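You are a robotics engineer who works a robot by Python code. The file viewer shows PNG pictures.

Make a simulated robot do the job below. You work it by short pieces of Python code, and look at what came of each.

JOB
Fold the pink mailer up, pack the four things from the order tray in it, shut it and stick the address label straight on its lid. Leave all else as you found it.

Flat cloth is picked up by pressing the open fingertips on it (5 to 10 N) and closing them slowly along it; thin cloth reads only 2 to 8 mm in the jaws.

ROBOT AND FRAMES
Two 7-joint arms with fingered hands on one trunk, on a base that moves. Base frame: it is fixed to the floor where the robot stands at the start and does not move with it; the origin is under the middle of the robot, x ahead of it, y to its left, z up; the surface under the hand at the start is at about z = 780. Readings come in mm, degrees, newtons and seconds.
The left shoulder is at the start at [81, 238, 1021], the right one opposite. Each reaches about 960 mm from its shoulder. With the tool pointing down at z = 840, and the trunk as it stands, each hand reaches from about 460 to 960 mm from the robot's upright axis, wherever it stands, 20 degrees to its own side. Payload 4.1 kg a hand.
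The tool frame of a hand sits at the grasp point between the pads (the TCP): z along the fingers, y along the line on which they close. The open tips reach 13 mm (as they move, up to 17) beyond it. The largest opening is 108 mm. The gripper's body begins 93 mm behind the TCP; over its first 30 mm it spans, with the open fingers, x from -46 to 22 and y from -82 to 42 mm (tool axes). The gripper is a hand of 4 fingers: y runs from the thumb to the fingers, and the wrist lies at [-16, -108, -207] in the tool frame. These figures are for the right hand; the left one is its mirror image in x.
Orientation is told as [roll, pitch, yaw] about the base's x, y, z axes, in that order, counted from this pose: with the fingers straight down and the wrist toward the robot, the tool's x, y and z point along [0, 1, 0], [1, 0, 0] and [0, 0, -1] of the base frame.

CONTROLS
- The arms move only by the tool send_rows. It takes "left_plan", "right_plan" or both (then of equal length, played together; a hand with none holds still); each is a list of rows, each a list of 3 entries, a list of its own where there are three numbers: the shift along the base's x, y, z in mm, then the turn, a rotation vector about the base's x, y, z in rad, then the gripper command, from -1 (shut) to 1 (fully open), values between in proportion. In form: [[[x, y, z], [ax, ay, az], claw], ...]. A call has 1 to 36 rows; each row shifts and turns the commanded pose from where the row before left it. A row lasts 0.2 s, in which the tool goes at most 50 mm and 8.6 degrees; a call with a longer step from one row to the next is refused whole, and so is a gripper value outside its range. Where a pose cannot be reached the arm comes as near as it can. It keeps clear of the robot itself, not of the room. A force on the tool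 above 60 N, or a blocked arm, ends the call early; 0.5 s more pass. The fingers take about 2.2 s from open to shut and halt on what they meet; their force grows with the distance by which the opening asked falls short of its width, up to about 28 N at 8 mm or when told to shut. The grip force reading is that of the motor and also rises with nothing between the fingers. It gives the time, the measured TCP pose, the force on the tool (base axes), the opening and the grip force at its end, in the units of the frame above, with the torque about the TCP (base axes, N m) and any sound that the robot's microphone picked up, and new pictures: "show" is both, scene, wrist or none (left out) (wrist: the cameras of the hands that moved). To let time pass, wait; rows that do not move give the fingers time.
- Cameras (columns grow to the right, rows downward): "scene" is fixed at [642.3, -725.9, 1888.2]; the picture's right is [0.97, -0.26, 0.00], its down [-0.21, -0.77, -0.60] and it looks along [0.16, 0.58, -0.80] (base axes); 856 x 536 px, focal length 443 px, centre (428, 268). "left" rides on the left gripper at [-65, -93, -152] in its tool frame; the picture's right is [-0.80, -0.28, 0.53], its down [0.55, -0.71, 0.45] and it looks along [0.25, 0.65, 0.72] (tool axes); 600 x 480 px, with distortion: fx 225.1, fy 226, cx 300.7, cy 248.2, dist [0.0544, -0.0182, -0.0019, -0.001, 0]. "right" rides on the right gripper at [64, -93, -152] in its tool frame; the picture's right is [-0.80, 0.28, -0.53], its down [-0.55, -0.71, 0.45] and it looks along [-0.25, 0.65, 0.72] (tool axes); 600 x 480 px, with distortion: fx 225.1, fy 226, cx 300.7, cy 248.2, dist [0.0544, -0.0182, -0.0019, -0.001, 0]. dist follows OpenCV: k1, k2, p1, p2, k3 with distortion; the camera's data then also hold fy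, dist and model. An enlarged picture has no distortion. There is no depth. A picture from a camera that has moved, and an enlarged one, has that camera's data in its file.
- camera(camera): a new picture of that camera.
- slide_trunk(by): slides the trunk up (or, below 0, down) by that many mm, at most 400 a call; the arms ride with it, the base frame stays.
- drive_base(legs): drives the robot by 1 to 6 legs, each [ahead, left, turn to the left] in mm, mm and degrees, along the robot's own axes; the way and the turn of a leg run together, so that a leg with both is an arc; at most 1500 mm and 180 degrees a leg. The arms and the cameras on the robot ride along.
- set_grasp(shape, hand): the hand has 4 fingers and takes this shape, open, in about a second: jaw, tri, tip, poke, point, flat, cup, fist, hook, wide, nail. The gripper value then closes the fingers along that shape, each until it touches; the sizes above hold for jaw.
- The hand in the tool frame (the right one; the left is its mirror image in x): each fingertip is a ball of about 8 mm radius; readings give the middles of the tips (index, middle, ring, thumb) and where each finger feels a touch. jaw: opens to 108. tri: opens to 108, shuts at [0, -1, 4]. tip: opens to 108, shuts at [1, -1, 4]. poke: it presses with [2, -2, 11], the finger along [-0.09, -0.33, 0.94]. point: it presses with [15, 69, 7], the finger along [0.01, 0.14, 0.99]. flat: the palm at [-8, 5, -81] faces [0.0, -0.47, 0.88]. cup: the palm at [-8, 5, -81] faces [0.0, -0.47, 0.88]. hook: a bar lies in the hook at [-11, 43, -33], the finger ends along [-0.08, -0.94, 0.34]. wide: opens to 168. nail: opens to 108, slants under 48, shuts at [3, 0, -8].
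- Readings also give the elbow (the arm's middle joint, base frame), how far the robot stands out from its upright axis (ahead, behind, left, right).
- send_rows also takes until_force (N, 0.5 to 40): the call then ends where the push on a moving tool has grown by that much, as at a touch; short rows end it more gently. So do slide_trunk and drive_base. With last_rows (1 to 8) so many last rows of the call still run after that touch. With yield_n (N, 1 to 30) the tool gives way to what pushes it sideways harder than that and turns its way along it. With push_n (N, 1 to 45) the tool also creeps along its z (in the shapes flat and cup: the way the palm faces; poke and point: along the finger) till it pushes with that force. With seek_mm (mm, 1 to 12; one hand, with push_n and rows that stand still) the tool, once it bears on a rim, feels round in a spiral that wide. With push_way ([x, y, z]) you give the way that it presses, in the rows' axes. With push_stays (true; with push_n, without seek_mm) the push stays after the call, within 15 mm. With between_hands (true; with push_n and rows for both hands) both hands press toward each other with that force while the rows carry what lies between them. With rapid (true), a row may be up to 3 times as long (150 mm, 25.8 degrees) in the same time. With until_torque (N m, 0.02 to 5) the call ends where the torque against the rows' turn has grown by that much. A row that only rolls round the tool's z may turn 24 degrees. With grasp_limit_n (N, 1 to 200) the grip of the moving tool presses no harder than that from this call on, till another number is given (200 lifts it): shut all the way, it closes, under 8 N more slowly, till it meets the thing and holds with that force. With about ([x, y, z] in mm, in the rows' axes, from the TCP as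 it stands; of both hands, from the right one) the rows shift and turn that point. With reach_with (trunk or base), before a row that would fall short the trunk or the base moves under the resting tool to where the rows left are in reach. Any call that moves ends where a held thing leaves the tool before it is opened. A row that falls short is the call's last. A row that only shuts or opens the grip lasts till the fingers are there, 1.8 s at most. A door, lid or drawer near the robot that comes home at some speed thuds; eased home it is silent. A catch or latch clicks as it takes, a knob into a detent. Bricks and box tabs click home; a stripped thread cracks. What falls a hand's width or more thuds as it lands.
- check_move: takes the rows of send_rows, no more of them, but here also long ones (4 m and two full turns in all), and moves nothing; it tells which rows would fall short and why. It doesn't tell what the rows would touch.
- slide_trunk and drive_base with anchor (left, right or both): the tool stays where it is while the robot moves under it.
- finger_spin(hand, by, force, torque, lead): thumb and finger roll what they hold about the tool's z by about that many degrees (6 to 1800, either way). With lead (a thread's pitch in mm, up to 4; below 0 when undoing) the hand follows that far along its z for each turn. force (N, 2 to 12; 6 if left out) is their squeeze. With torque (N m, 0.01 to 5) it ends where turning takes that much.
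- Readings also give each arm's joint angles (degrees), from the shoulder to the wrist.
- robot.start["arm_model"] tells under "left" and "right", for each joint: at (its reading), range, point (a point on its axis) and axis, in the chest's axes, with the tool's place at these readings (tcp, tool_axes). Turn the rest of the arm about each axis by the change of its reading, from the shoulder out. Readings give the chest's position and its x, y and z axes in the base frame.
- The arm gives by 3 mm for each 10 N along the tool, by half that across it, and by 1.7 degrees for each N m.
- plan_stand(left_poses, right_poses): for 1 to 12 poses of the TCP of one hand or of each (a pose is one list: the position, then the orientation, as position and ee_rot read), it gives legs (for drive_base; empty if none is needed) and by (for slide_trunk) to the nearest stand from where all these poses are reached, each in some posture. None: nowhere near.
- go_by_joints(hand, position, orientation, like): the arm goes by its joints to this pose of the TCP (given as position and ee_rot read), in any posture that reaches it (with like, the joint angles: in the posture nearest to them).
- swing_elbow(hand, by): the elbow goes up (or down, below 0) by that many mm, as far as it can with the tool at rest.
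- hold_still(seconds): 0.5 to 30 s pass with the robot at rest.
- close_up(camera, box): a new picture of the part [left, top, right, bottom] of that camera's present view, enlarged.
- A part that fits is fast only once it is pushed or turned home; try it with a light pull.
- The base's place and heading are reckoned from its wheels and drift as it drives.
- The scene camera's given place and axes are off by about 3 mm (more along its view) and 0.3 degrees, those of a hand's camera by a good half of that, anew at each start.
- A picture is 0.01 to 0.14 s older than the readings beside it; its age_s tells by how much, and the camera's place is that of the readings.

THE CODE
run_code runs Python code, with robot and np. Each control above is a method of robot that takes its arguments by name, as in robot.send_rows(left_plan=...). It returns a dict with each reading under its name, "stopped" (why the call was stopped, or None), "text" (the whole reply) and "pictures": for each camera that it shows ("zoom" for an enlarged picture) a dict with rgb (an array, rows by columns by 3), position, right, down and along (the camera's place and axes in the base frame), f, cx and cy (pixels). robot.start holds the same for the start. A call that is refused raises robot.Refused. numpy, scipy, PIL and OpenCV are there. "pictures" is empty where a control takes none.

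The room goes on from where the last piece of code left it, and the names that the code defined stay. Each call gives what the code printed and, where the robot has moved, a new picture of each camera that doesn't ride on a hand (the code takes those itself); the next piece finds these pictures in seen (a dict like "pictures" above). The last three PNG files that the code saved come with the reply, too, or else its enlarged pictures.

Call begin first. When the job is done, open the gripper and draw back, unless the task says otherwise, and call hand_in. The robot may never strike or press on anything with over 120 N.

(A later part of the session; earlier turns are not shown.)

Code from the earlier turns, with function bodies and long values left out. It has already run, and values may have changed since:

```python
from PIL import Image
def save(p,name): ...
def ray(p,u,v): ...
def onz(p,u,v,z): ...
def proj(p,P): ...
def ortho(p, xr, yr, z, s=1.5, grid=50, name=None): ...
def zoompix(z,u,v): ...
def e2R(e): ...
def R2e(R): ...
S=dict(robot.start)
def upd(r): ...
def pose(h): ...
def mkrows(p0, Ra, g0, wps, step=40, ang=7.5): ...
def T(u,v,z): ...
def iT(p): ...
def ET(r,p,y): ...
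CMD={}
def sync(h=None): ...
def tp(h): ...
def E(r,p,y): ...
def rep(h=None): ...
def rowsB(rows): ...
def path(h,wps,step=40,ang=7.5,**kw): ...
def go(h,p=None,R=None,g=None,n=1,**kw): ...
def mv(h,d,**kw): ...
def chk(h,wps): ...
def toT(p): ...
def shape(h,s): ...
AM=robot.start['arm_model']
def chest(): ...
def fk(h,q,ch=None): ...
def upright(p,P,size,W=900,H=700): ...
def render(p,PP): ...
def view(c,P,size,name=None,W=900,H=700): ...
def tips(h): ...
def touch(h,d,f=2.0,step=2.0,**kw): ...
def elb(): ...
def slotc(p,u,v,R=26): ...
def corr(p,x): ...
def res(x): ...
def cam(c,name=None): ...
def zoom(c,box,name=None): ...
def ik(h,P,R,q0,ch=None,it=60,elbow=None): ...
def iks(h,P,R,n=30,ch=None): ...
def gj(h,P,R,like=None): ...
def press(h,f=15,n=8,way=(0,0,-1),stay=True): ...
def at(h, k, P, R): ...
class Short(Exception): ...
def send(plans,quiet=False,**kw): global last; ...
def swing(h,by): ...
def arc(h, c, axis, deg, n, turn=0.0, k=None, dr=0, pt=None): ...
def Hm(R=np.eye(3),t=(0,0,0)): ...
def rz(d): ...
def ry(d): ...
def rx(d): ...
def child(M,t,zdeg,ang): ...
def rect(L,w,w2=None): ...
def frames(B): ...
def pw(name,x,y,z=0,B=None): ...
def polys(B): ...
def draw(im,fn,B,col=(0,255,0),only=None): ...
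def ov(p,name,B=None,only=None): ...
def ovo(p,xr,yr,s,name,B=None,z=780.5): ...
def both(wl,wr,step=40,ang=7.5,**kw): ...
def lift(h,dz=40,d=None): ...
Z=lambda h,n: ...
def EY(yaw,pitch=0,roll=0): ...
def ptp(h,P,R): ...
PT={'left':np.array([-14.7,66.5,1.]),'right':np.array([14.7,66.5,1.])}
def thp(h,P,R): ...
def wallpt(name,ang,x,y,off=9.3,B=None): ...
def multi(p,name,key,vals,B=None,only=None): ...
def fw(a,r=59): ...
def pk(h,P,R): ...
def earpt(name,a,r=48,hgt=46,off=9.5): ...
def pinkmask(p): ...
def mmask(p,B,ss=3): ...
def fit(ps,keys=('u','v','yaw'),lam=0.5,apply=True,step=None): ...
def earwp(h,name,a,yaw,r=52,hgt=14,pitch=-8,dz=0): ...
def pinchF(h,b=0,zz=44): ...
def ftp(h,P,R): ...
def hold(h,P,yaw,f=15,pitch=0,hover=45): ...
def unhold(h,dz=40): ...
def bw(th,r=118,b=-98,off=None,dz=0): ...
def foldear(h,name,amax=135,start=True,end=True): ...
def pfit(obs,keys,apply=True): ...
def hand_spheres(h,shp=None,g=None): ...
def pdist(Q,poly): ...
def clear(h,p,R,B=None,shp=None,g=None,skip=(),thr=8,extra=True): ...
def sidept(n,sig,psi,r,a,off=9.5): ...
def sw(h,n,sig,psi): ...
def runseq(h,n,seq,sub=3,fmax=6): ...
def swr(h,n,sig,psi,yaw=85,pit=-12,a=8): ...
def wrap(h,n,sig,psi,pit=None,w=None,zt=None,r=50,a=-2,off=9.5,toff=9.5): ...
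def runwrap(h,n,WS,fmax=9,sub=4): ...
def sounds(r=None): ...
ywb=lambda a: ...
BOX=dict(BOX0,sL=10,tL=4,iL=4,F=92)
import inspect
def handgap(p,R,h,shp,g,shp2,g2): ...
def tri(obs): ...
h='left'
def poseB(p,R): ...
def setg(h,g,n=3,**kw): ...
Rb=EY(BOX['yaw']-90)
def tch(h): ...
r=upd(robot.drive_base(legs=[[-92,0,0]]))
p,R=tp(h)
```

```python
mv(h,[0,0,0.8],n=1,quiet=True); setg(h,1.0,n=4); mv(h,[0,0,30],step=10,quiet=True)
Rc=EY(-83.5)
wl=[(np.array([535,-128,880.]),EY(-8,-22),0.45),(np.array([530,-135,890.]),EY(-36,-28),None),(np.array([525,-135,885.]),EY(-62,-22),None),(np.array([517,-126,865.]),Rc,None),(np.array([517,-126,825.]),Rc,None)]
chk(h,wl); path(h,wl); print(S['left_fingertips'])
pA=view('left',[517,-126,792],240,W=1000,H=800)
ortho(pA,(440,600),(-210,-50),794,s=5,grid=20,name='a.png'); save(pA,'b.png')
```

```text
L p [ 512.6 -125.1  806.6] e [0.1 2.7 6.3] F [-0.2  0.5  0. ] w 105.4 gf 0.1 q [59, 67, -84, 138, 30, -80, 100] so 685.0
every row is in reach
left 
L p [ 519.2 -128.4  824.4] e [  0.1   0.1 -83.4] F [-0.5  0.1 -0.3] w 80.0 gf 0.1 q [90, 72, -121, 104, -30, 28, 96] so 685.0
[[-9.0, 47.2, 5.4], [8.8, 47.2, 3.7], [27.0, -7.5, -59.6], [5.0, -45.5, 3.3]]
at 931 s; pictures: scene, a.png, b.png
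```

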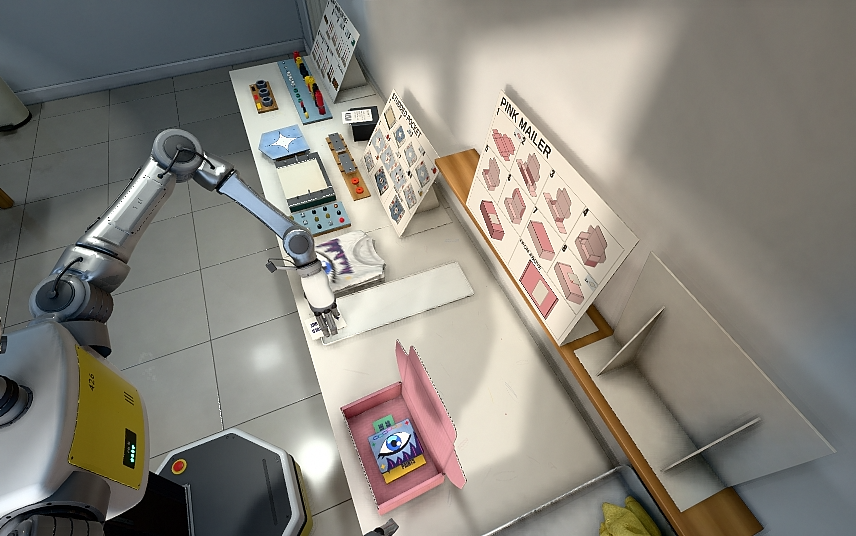

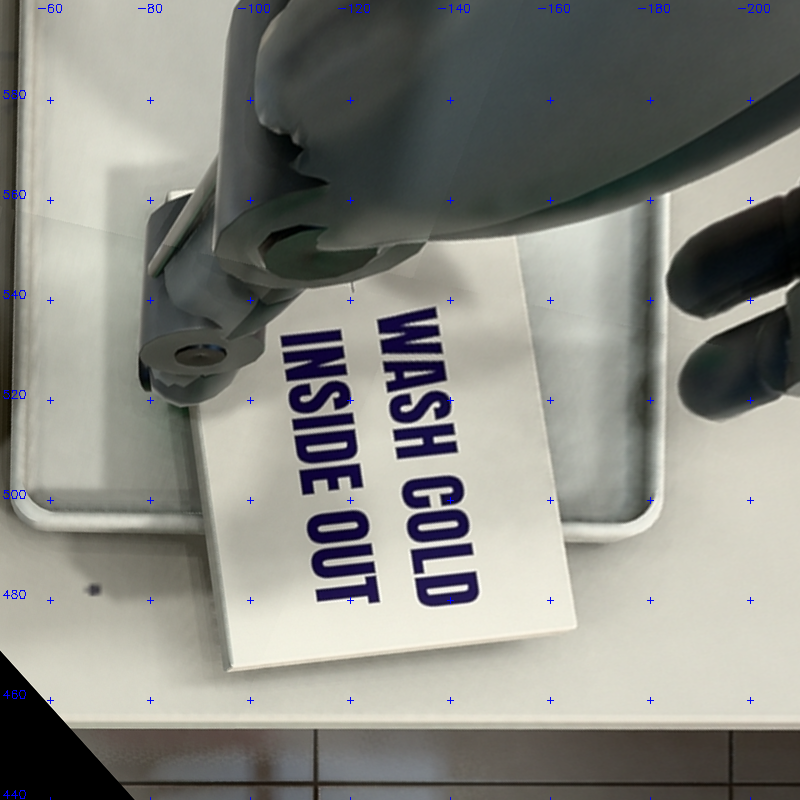

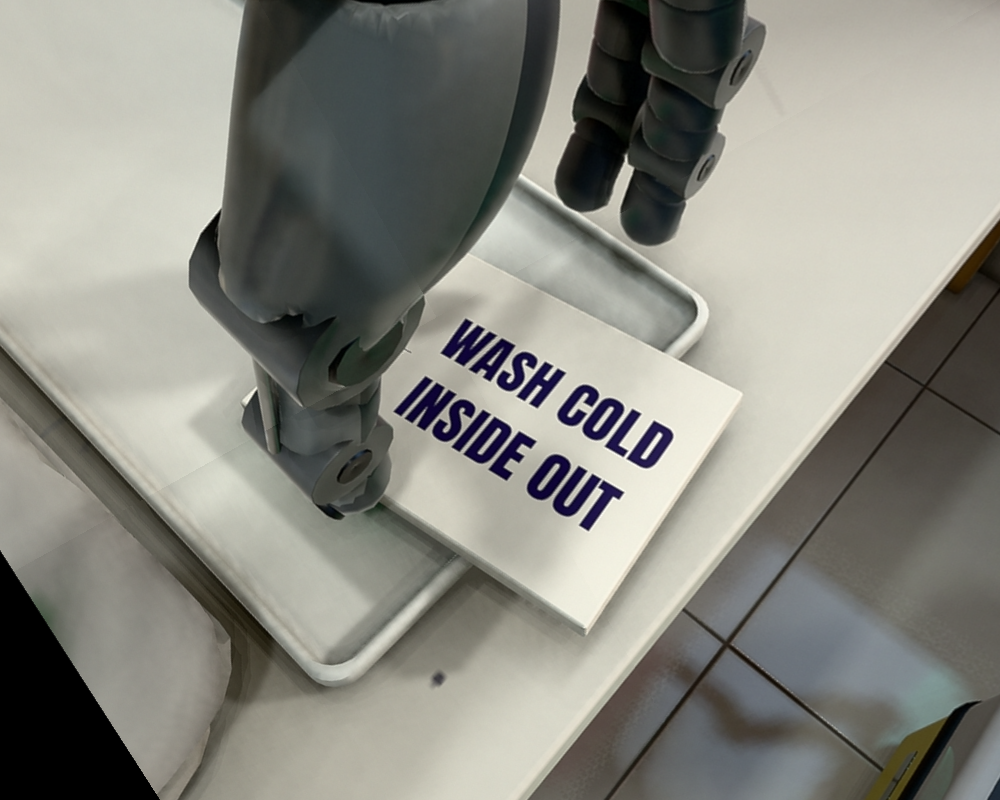

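```python
Rc=EY(-82.7,-0.5)
go(h,np.array([512,-125,804.]),Rc,0.45,n=3)
touch(h,[0,0,-9],2.0,step=1.5); print(tips(h).round(1))
setg(h,-1,n=8,grasp_limit_n=5); print(S['left_fingertips']); print(tips(h).round(1))
try:
    for i in range(3):
        mv(h,[0,0,4],step=2); print('   ',S['left_fingertips'])
    r=upd(robot.hold_still(seconds=1.5)); last=r; rep(h); print(tch(h))
except Short as e: print(e)
view('left',[517,-126,800],220,'a.png')
```

```text
L p [ 513.7 -125.6  804.4] e [ -0.2  -0.7 -82.8] F [-0.1  0.1 -0.5] w 80.0 gf 0.1 q [87, 71, -120, 104, -30, 26, 94] so 684.0
>> ["stopped in row 6 (left hand): the force on the tool changed by as much as was asked; the commanded pose now lies on the row's line, as far along as th"]
L p [ 513.3 -124.7  796.4] e [ -0.1  -0.7 -82.8] F [-0.5  0.2  0.7] w 80.1 gf 0.1 q [86, 71, -120, 104, -29, 26, 93] so 684.0
[[ 510.3 -172.8  791.6]
 [ 528.  -170.5  793.3]
 [ 539.2 -113.2  855.9]
 [ 511.7  -77.4  792.6]]
L p [ 513.3 -124.7  796.5] e [ -0.1  -0.7 -82.8] F [1.  0.1 0.3] w 67.3 gf 5.1 q [86, 71, -120, 104, -29, 26, 93] so 684.0
    left_touch: [[-9.9, 33.4, 5.5], [9.8, 33.0, 3.5], -, [4.3, -37.3, 2.3]]
[[-10.0, 38.4, 5.1], [8.7, 39.2, 4.6], [26.4, -6.3, -69.4], [4.7, -44.0, 2.3]]
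[[ 508.2 -164.1  791.9]
 [ 526.9 -162.6  792.4]
 [ 538.7 -114.3  865.8]
 [ 512.5  -80.5  793.7]]
L p [ 514.1 -125.6  800.8] e [ -0.1  -0.7 -82.8] F [-1.3  0.1 -0.7] w 67.2 gf 5.1 q [87, 71, -120, 104, -29, 26, 94] so 684.0
    left_touch: [[-9.8, 33.2, 5.2], [8.8, 32.8, 3.8], -, [5.4, -37.2, 2.7]]
    [[-10.0, 38.4, 5.1], [8.7, 39.2, 4.6], [26.4, -6.3, -69.4], [4.7, -44.0, 2.3]]
L p [ 514.1 -124.4  803.9] e [ -0.1  -0.7 -82.8] F [-0.2  0.  -0.1] w 67.2 gf 5.3 q [87, 72, -120, 105, -30, 26, 94] so 684.0
    left_touch: [[-9.4, 34.2, 4.9], [8.9, 32.2, 3.5], -, [4.5, -37.3, 2.4]]
    [[-10.0, 38.4, 5.1], [8.7, 39.2, 4.6], [26.4, -6.3, -69.4], [4.7, -44.0, 2.3]]
L p [ 513.4 -124.1  809.9] e [ -0.1  -0.7 -82.8] F [ 0.2  0.4 -0.6] w 67.2 gf 4.6 q [88, 72, -120, 105, -30, 27, 94] so 684.0
    left_touch: [[-10.6, 33.0, 4.7], [9.1, 33.4, 3.2], -, [5.4, -37.2, 3.5]]
    [[-10.0, 38.4, 5.1], [8.7, 39.2, 4.6], [26.4, -6.3, -69.4], [4.7, -44.0, 2.3]]
L p [ 513.4 -124.1  809.9] e [ -0.1  -0.7 -82.8] F [ 0.2  0.5 -1. ] w 67.2 gf 4.9 q [88, 72, -120, 105, -30, 27, 94] so 684.0
['left_touch: [[-9.4, 33.2, 5.3], [9.2, 32.8, 4.2], -, [4.7, -36.9, 3.1]]']
at 941 s; pictures: scene, a.png
```

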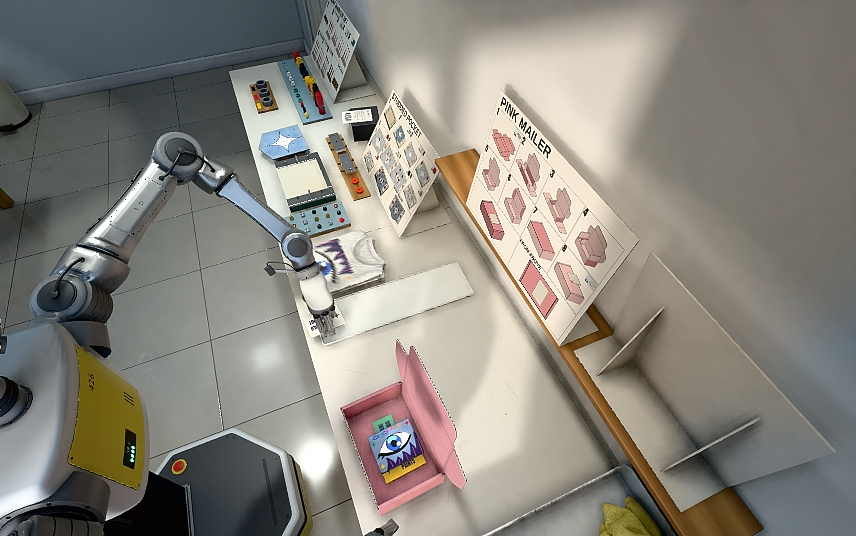

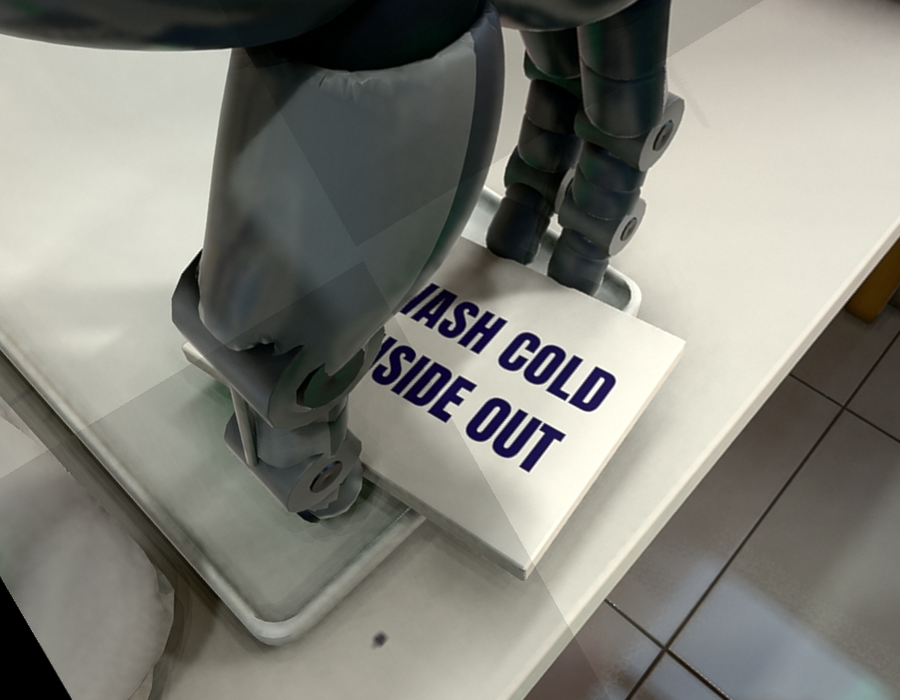

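```python
P=pw('floor',2,-3,0); P[2]=821
wl=[(np.array([540,-170,825.]),Rb,None),(np.array([565,-280,845.]),Rb,None),(np.array([565,-300,885.]),Rb,None),(P+[0,0,64],Rb,None),(P+[0,0,12],Rb,None)]
chk(h,wl); path(h,wl,step=25)
touch(h,[0,0,-15],1.5); sync(h); setg(h,0.42); mv(h,[-4,0,80],step=20)
path(h,[(np.array([540,-330,930.]),Rb,None)])
pS=view('scene',[575,-505,820],420,'a.png'); cam('left','b.png')
```

```text
every row is in reach
left 
L p [ 577.7 -515.4  829.6] e [ -0.    0.1 -87.1] F [-0.5 -0.4 -0.3] w 67.1 gf 5.0 q [102, 19, -119, 73, -17, 24, 117] so 687.0
    left_touch: [[-10.1, 32.6, 5.2], [8.5, 33.5, 4.0], -, [5.5, -36.0, 3.0]]
>> ["stopped in row 7 (left hand): the force on the tool changed by as much as was asked; the commanded pose now lies on the row's line, as far along as th"]
L p [ 577.5 -514.5  823.8] e [  0.   -0.1 -87. ] F [-0.5 -0.   1.4] w 67.1 gf 5.3 q [101, 19, -119, 73, -17, 23, 116] so 686.0
    left_touch: [[-10.8, 32.0, 4.5], [11.0, 34.1, 6.9], -, [4.6, -36.4, 2.5]]
L p [ 577.5 -514.4  823.7] e [  0.   0. -87.] F [-0.1 -0.4  0.3] w 75.5 gf 0.1 q [101, 19, -119, 73, -17, 23, 116] so 686.0
L p [ 573.8 -514.8  901.2] e [  0.1   0.  -87. ] F [-0.3  0.6  0.1] w 77.7 gf 0.1 q [109, 22, -118, 77, -15, 27, 120] so 686.0
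L p [ 538.4 -327.9  929.8] e [  0.1  -0.2 -87. ] F [ 0.4 -0.2 -1.2] w 77.7 gf 0.1 q [110, 50, -121, 101, -23, 26, 114] so 685.0
at 952 s; pictures: scene, a.png, b.png
```

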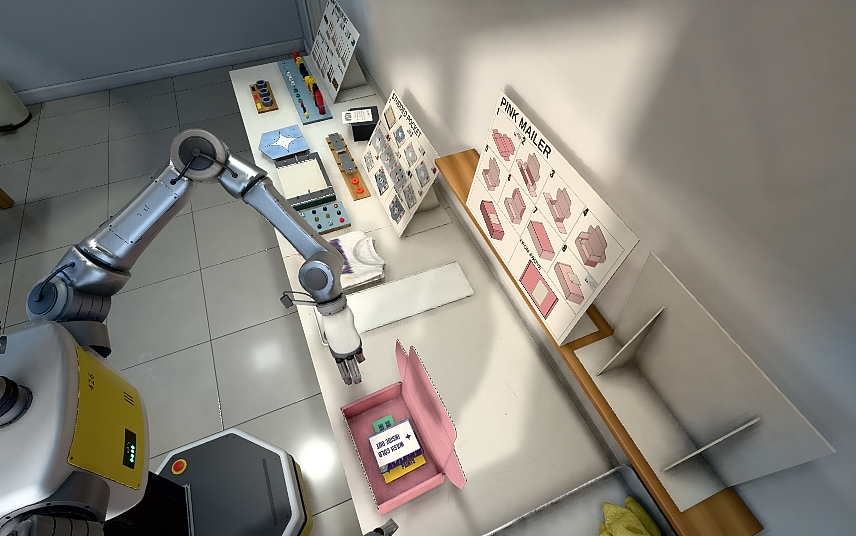

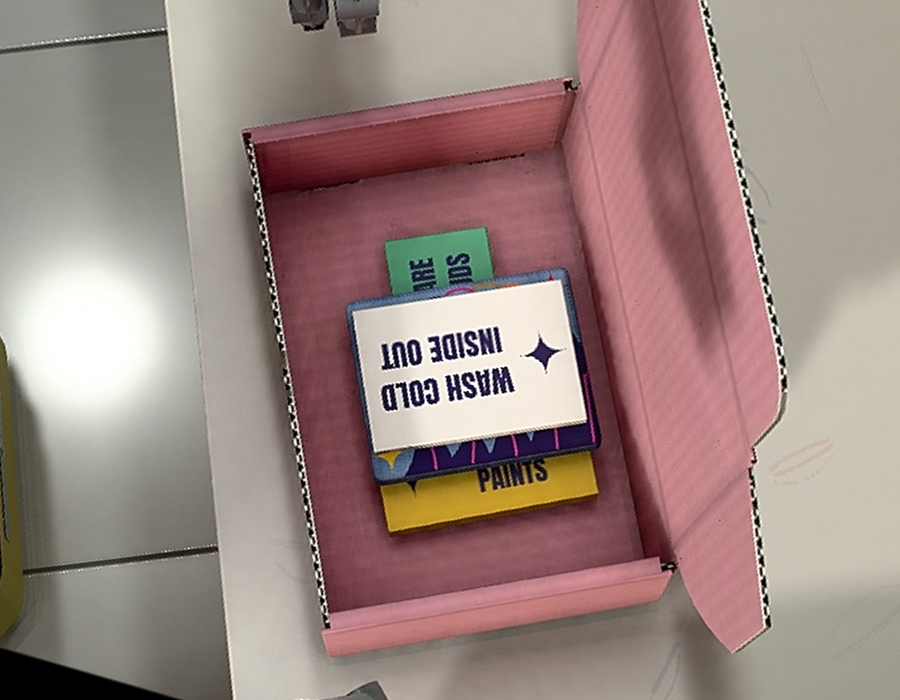

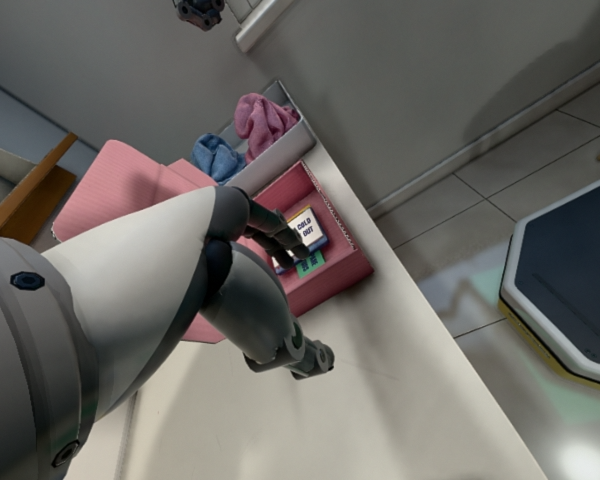

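```python
z=zoom('scene',[460,170,640,350]); 
im=Image.fromarray(z['rgb']); im=im.rotate(25,expand=True,resample=Image.BICUBIC); im.save('a.png')
pR=view('right',[650,-520,940],480,'b.png',W=1000,H=900)
pS=view('scene',[640,-505,920],480,'c.png',W=1000,H=1000)
```

```text
at 952 s; pictures: a.png, b.png, c.png
```

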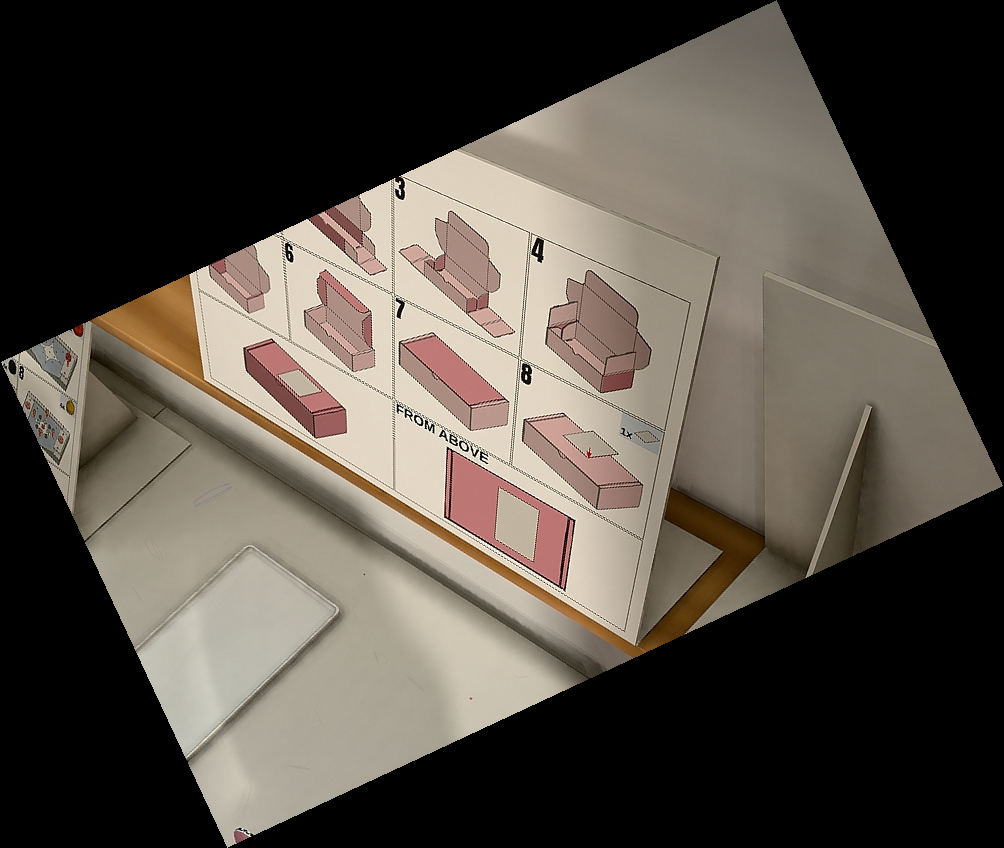

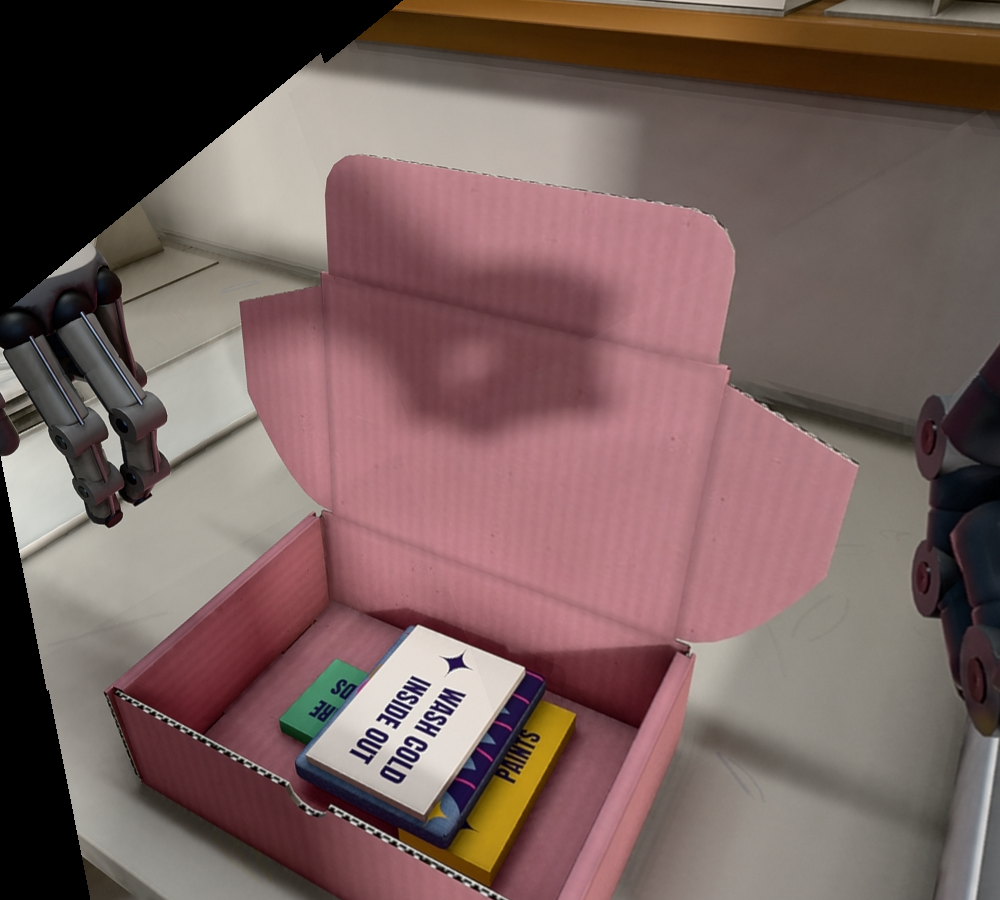

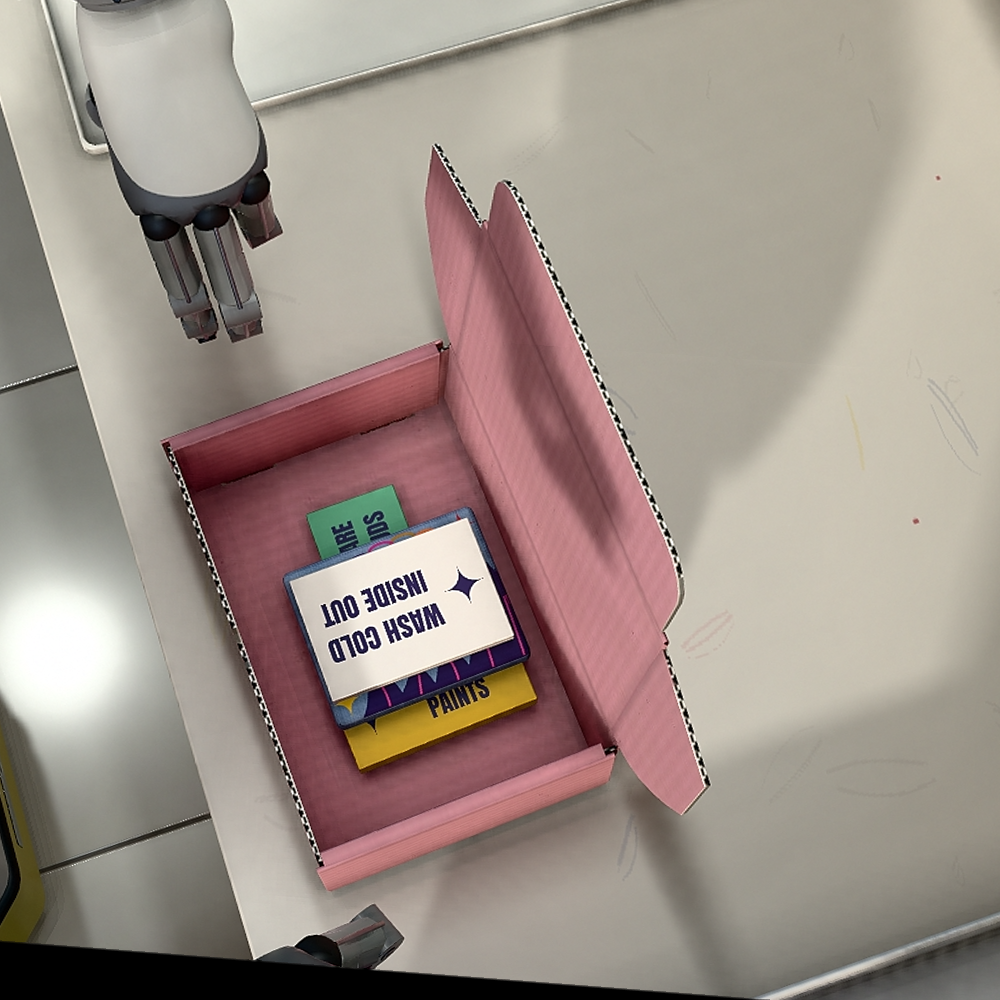

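```python
oR=[(pR,'lid',148,106.5,322,272),(pR,'lid',148,-106.5,729,366),(pR,'dL',59,-122,240,301),(pR,'dR',59,122,859,464),(pR,'sL',70,77,106,692),(pR,'sL',70,-77,315,513),(pR,'sR',70,77,695,656)]
oS=[(pS,'sL',70,77,163,442),(pS,'sL',70,-77,442,341),(pS,'sR',70,-77,318,871),(pS,'sR',70,77,616,752),(pS,'dL',59,-122,435,144),(pS,'dR',59,122,709,785),(pS,'lid',148,-106.5,668,642),(pS,'lid',148,106.5,487,220)]
BOX.update(B=90,lid=-8)
pfit(oS,['u','v','yaw','lid'],apply=False); pfit(oR,['u','v','yaw','lid'],apply=False); pfit(oS+oR,['u','v','yaw','lid'])
ov(pR,'a.png',BOX); ov(pS,'b.png',BOX)
```

```text
{'u': 575.2, 'v': -511.8, 'yaw': 2.9, 'lid': -9.1} res mm [ 0.9  1.2 -0.1  1.1  0.8 -2.9 -2.  -0.9  0.2  1.8 -0.4 -1.6  0.1 -0.4  0.5  2.4]
{'u': 575.6, 'v': -512.7, 'yaw': 2.9, 'lid': -9.0} res mm [ 1.1  1.7 -0.2  1.9  0.3  0.  -0.1 -0.2  0.6  0.6 -0.2 -0.2 -1.5 -1.3]
{'u': 575.4, 'v': -512.2, 'yaw': 2.9, 'lid': -9.0} res mm [ 1.3  1.4  0.3  1.4  1.1 -2.6 -1.7 -0.5  0.5  2.1 -0.2 -1.2  0.3 -0.   0.8  2.7  0.8  1.6 -0.7  1.9  0.  -0.1 -0.7 -0.2  0.   0.3 -0.7 -0.4 -2.1
 -1.2]
at 952 s; pictures: a.png, b.png
```

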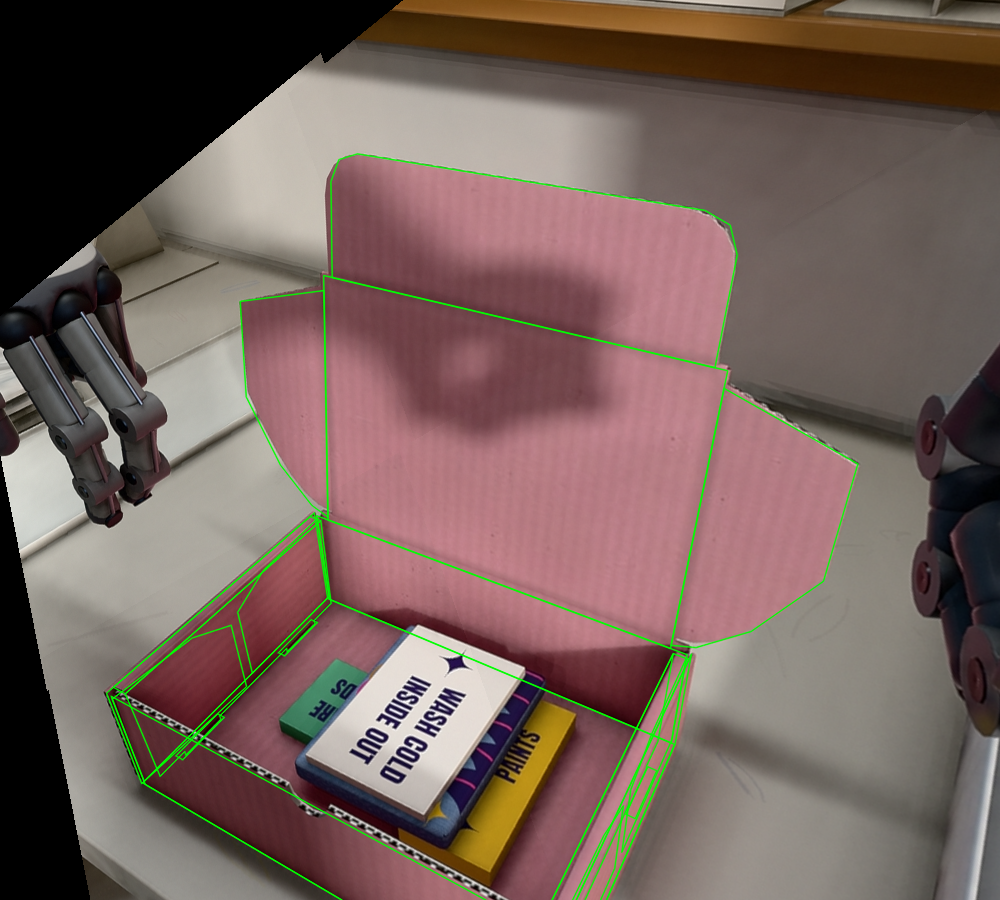

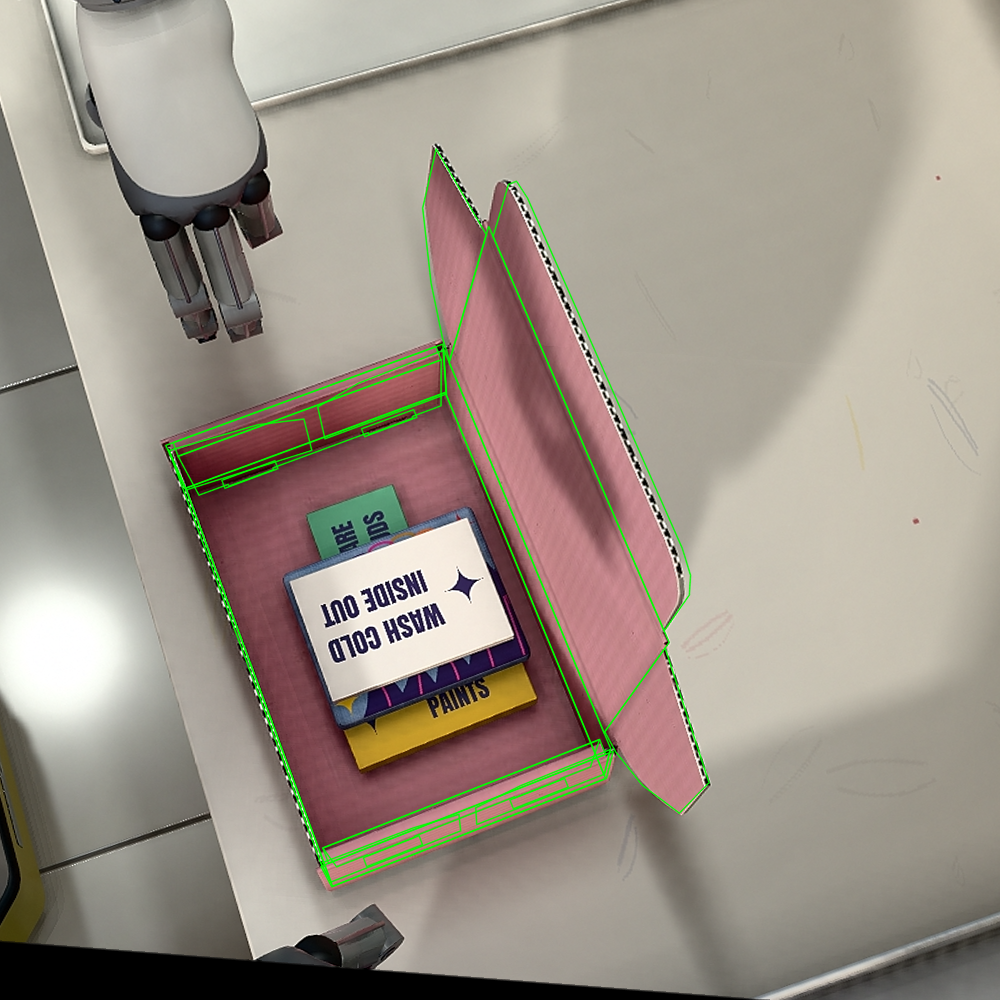

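```python
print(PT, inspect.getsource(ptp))
def dustwp(h,th,r=48,ht=98,off=9.3):
    n='L' if h=='left' else 'R'; s=1 if n=='L' else -1
    B=dict(BOX,**{'d'+n:th}); P=pw('d'+n,r,-s*ht,-off,B)
    yaw=-s*np.interp(th,[0,60,100,145],YW[h])+BOX['yaw']; R=EY(yaw,PI[h])
    return (ptp(h,P,R),R,None),B
YW={'left':[88,80,70,55],'right':[85,78,68,55]}; PI={'left':-30,'right':-20}
def lidpinch(h,b,ht=135,pit=0,dy=0):
    R=EY(BOX['yaw']+dy,pit); return pw('lid',ht,b)-R@np.array([0,0,3.5]),R
def gap2(h,p,R,shp,g,o,po,Ro,shp2,g2):
    P1,r1,n1=hand_spheres(h,shp,g); W1=p+P1@R.T
    P2,r2,n2=hand_spheres(o,shp2,g2); W2=po+P2@Ro.T
    D=np.linalg.norm(W1[:,None]-W2[None],axis=2)-r1[:,None]-r2[None]; i,j=np.unravel_index(D.argmin(),D.shape); return int(D.min()),n1[i],n2[j]
for h,o,b in (('left','right',72),('right','left',-72)):
    po,Ro=lidpinch(o,b); print(o,'pinch',po.round(),clear(o,po,Ro,shp='jaw',g=-0.95))
    for th in (0,30,60,90,120,143):
        w,B=dustwp(h,th); print('  ',th,w[0].round(),clear(h,w[0],w[1],B,'point'),gap2(h,w[0],w[1],'point',None,o,po,Ro,'jaw',-0.95),[c for c in clear(o,po,Ro,B,'jaw',-0.95) if c.startswith('d')])
    print('  ik pinch',[(round(m),q.round().astype(int).tolist(),e.round().tolist()) for m,q,e in iks(o,po,Ro)[:3]])
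    for th in (0,143):
        w,B=dustwp(h,th); print('  ik push',th,[(round(m),q.round().astype(int).tolist(),e.round().tolist()) for m,q,e in iks(h,w[0],w[1])[:3]])
print(AM['right']['range']); print(S['chest position'])
```

```text
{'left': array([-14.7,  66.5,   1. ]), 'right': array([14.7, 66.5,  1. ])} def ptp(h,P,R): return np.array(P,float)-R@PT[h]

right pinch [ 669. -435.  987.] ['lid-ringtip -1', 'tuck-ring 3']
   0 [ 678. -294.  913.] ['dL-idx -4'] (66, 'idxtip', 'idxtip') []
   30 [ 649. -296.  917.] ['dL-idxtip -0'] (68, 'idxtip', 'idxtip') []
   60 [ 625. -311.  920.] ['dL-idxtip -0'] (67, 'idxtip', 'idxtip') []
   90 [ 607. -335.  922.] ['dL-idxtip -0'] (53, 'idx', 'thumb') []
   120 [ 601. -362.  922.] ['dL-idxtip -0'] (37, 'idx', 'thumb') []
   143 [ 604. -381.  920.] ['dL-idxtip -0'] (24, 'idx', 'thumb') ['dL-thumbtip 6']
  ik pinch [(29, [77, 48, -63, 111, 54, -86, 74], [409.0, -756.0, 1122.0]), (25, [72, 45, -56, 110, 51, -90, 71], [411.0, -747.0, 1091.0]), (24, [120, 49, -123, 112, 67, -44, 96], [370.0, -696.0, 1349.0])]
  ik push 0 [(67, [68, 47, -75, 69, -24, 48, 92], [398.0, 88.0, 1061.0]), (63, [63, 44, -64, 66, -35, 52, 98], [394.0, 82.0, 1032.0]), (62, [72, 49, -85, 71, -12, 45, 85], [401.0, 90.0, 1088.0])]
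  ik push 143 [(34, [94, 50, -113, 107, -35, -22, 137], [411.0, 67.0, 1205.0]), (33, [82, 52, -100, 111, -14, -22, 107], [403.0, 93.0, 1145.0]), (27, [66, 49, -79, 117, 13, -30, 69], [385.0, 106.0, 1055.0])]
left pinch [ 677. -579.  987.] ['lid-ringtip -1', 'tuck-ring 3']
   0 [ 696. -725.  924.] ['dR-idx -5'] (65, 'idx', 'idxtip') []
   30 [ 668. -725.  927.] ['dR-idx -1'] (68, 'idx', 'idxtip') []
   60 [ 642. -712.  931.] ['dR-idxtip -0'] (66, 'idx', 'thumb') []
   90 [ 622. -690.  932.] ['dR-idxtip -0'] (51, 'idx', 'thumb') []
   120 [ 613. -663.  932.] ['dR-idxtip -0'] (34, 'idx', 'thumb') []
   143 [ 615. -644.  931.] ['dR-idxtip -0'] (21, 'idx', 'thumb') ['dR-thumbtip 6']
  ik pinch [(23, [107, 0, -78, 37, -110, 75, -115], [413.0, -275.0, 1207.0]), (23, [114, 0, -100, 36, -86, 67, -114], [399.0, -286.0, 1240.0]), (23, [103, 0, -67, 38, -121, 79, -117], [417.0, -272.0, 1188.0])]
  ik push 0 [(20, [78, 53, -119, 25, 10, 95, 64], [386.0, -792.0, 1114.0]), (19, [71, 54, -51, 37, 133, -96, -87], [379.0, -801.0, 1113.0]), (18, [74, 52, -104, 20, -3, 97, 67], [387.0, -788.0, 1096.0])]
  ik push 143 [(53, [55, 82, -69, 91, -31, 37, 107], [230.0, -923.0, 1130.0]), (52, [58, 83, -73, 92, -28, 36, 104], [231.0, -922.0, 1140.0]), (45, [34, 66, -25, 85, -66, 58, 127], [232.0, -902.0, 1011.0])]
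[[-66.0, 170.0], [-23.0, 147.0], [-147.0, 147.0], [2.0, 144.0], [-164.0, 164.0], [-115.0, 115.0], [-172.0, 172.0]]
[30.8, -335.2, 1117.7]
at 952 s; pictures: none, as the robot has not moved
```

```python
w0,B0=dustwp('left',0)
path('left',[(np.array([560,-240,930.]),EY(-85,-15),None)],quiet=True); shape('left','point')
wl=[(np.array([640,-235,920.]),w0[1],None),(w0[0]+[16,48,0],w0[1],None)]
chk('left',wl); path('left',wl)
shape('right','jaw')
po,Ro=lidpinch('right',72,pit=4); up=frames(BOX)['lid'][0][:3,0]; print(up)
wr=[(np.array([560,-620,1095.]),EY(10,-5),-0.2),(po+up*110+[-30,-30,5],Ro,None),(po+up*100,Ro,None)]
chk('right',wr+[(po,Ro,None)]); path('right',wr); elb()
pS=view('scene',[660,-440,1000],400,'a.png'); pL=view('left',[675,-430,1020],300,'b.png')
```

```text
left point [[-14.9, 73.1, -1.6], [10.6, -7.9, -55.9], [27.2, -11.2, -60.7], [-11.3, 37.4, -30.7]] None
every row is in reach
left 
L p [ 695.1 -245.6  912.3] e [  0.  -29.7 -85.1] F [-0.4 -0.4  0.6] w 0.0 gf 0.1 q [76, 52, -94, 69, -2, 49, 77] so 685.0
right jaw [[8.4, 57.7, 4.7], [-10.2, 56.7, 3.4], [-28.1, 50.2, 2.5], [-6.7, -55.6, 2.5]] None
[0.16 0.01 0.99]
every row is in reach
right 
R p [ 686.5 -435.2 1086. ] e [-0.2  3.8  3.1] F [0.3 0.1 0.3] w 42.5 gf 0.1 q [123, 52, -111, 103, 90, -54, 74] so 439.0
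elbows [ 395.  107. 1112.] [ 354. -699. 1372.] [776.0, 289.0, 524.0, 439.0]
at 961 s; pictures: scene, a.png, b.png
```

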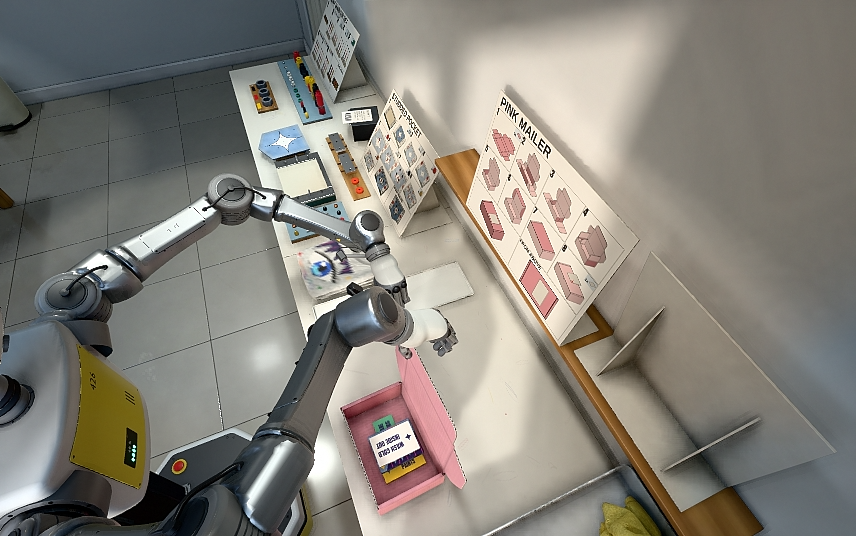

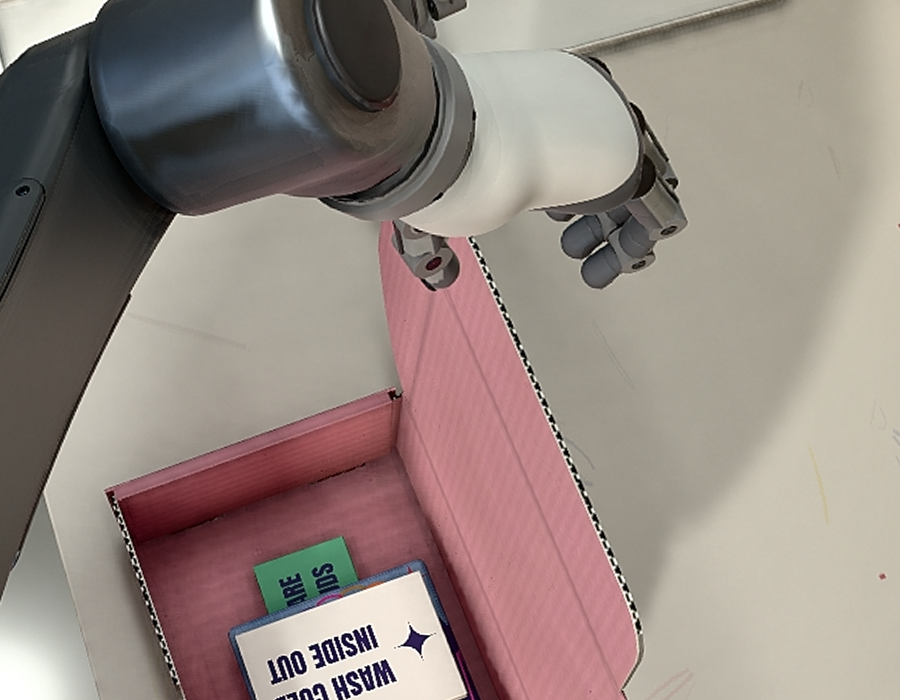

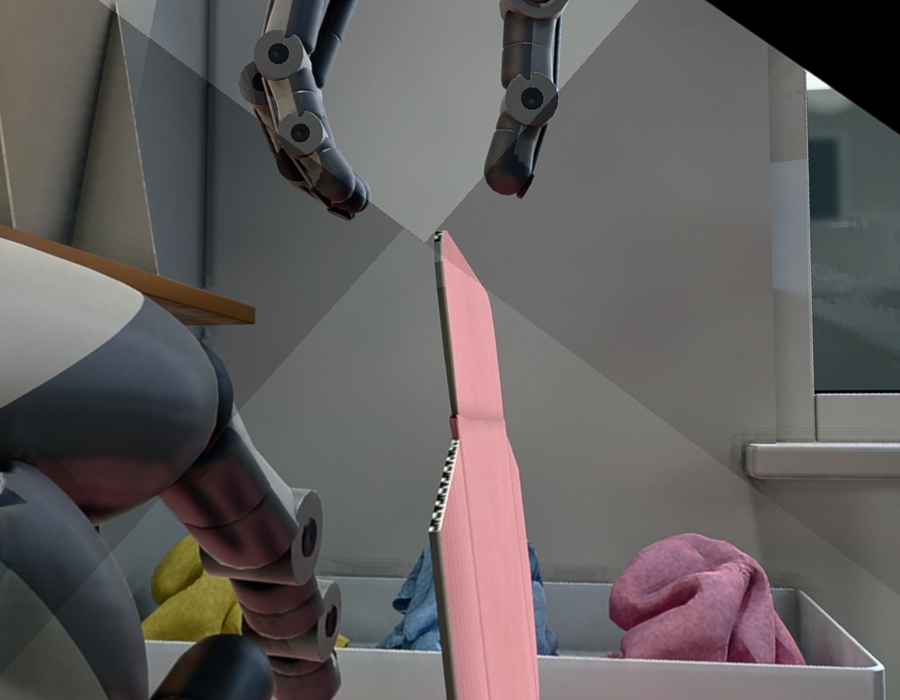

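```python
go('right',po+up*15,Ro,step=17); touch('right',-up*15,2.5,step=3)
setg('right',-1,n=7,grasp_limit_n=20); sync('right')
press('right',7,n=5,way=tuple(-up))
pL=view('left',[675,-430,990],300,'b.png')
```

```text
R p [ 672.9 -433.9 1002.2] e [-0.2  3.8  3.1] F [0.6 0.5 0.2] w 42.5 gf 0.0 q [118, 51, -116, 110, 76, -49, 86] so 445.0
R p [ 668.8 -435.7  986.3] e [-0.2  3.8  3.1] F [0.8 0.9 0.2] w 42.5 gf 0.2 q [116, 51, -116, 111, 74, -49, 89] so 447.0
R p [ 668.8 -435.9  986.4] e [-0.3  3.8  3.3] F [ 0.4 -0.3  0.9] w 0.1 gf 19.7 q [116, 51, -116, 111, 74, -49, 88] so 447.0
    right_touch: [[7.8, -0.5, 3.0], [-9.9, 0.4, 4.9], [-28.3, -0.8, -0.1], [1.2, -3.4, 3.3]]
R p [ 668.3 -435.8  986. ] e [-0.3  3.7  3.3] F [ 0.4 -0.9  7.2] w 0.1 gf 19.8 q [116, 51, -116, 111, 73, -49, 89] so 448.0
    right_touch: [[7.3, 0.4, 4.6], [-10.4, 0.4, 3.4], [-27.1, -1.1, -0.9], [0.9, -3.4, 2.4]]
at 969 s; pictures: scene, b.png
```

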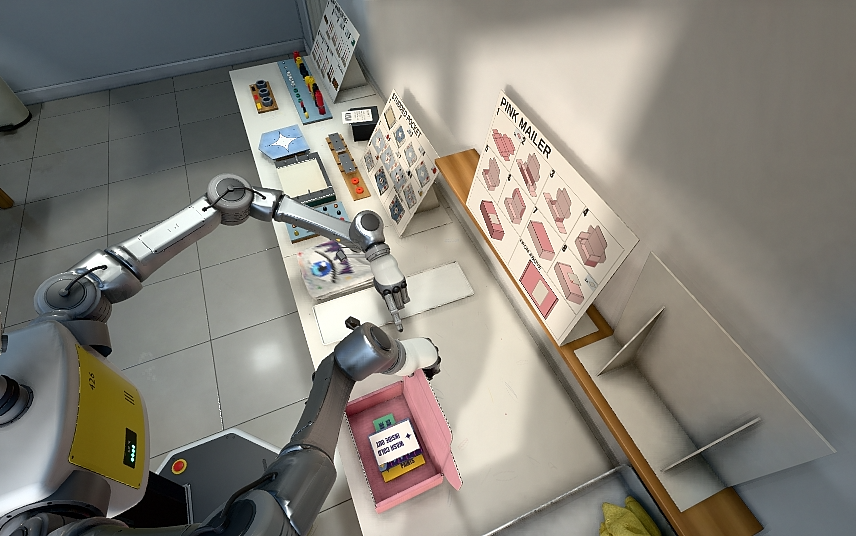

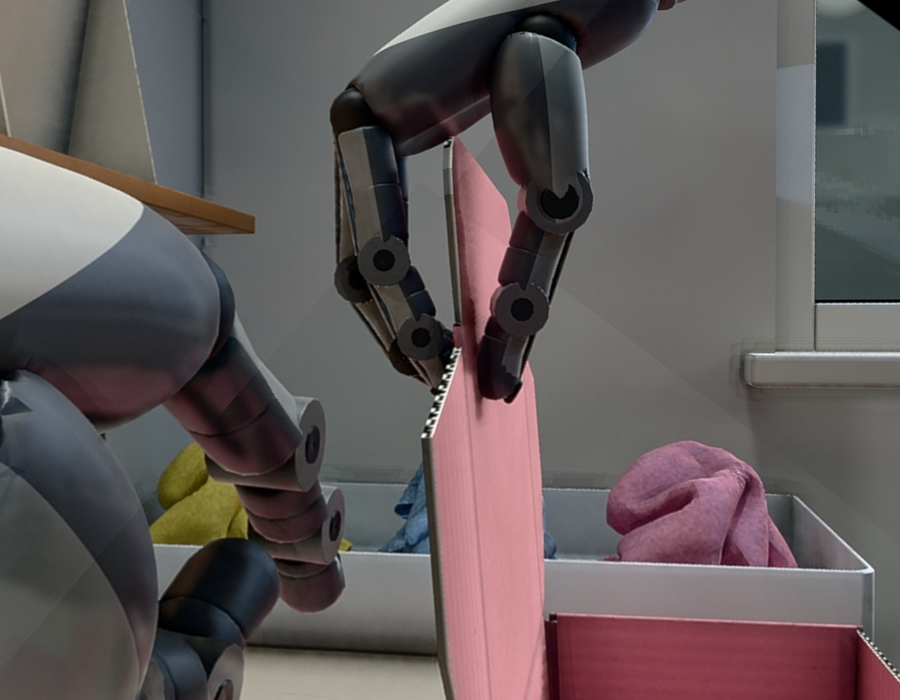

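```python
pS=view('scene',[640,-505,920],480,W=1000,H=1000); ov(pS,'a.png',BOX); save(pS,'b.png'); ov(pL,'c.png',BOX)
```

```text
at 969 s; pictures: a.png, b.png, c.png
```

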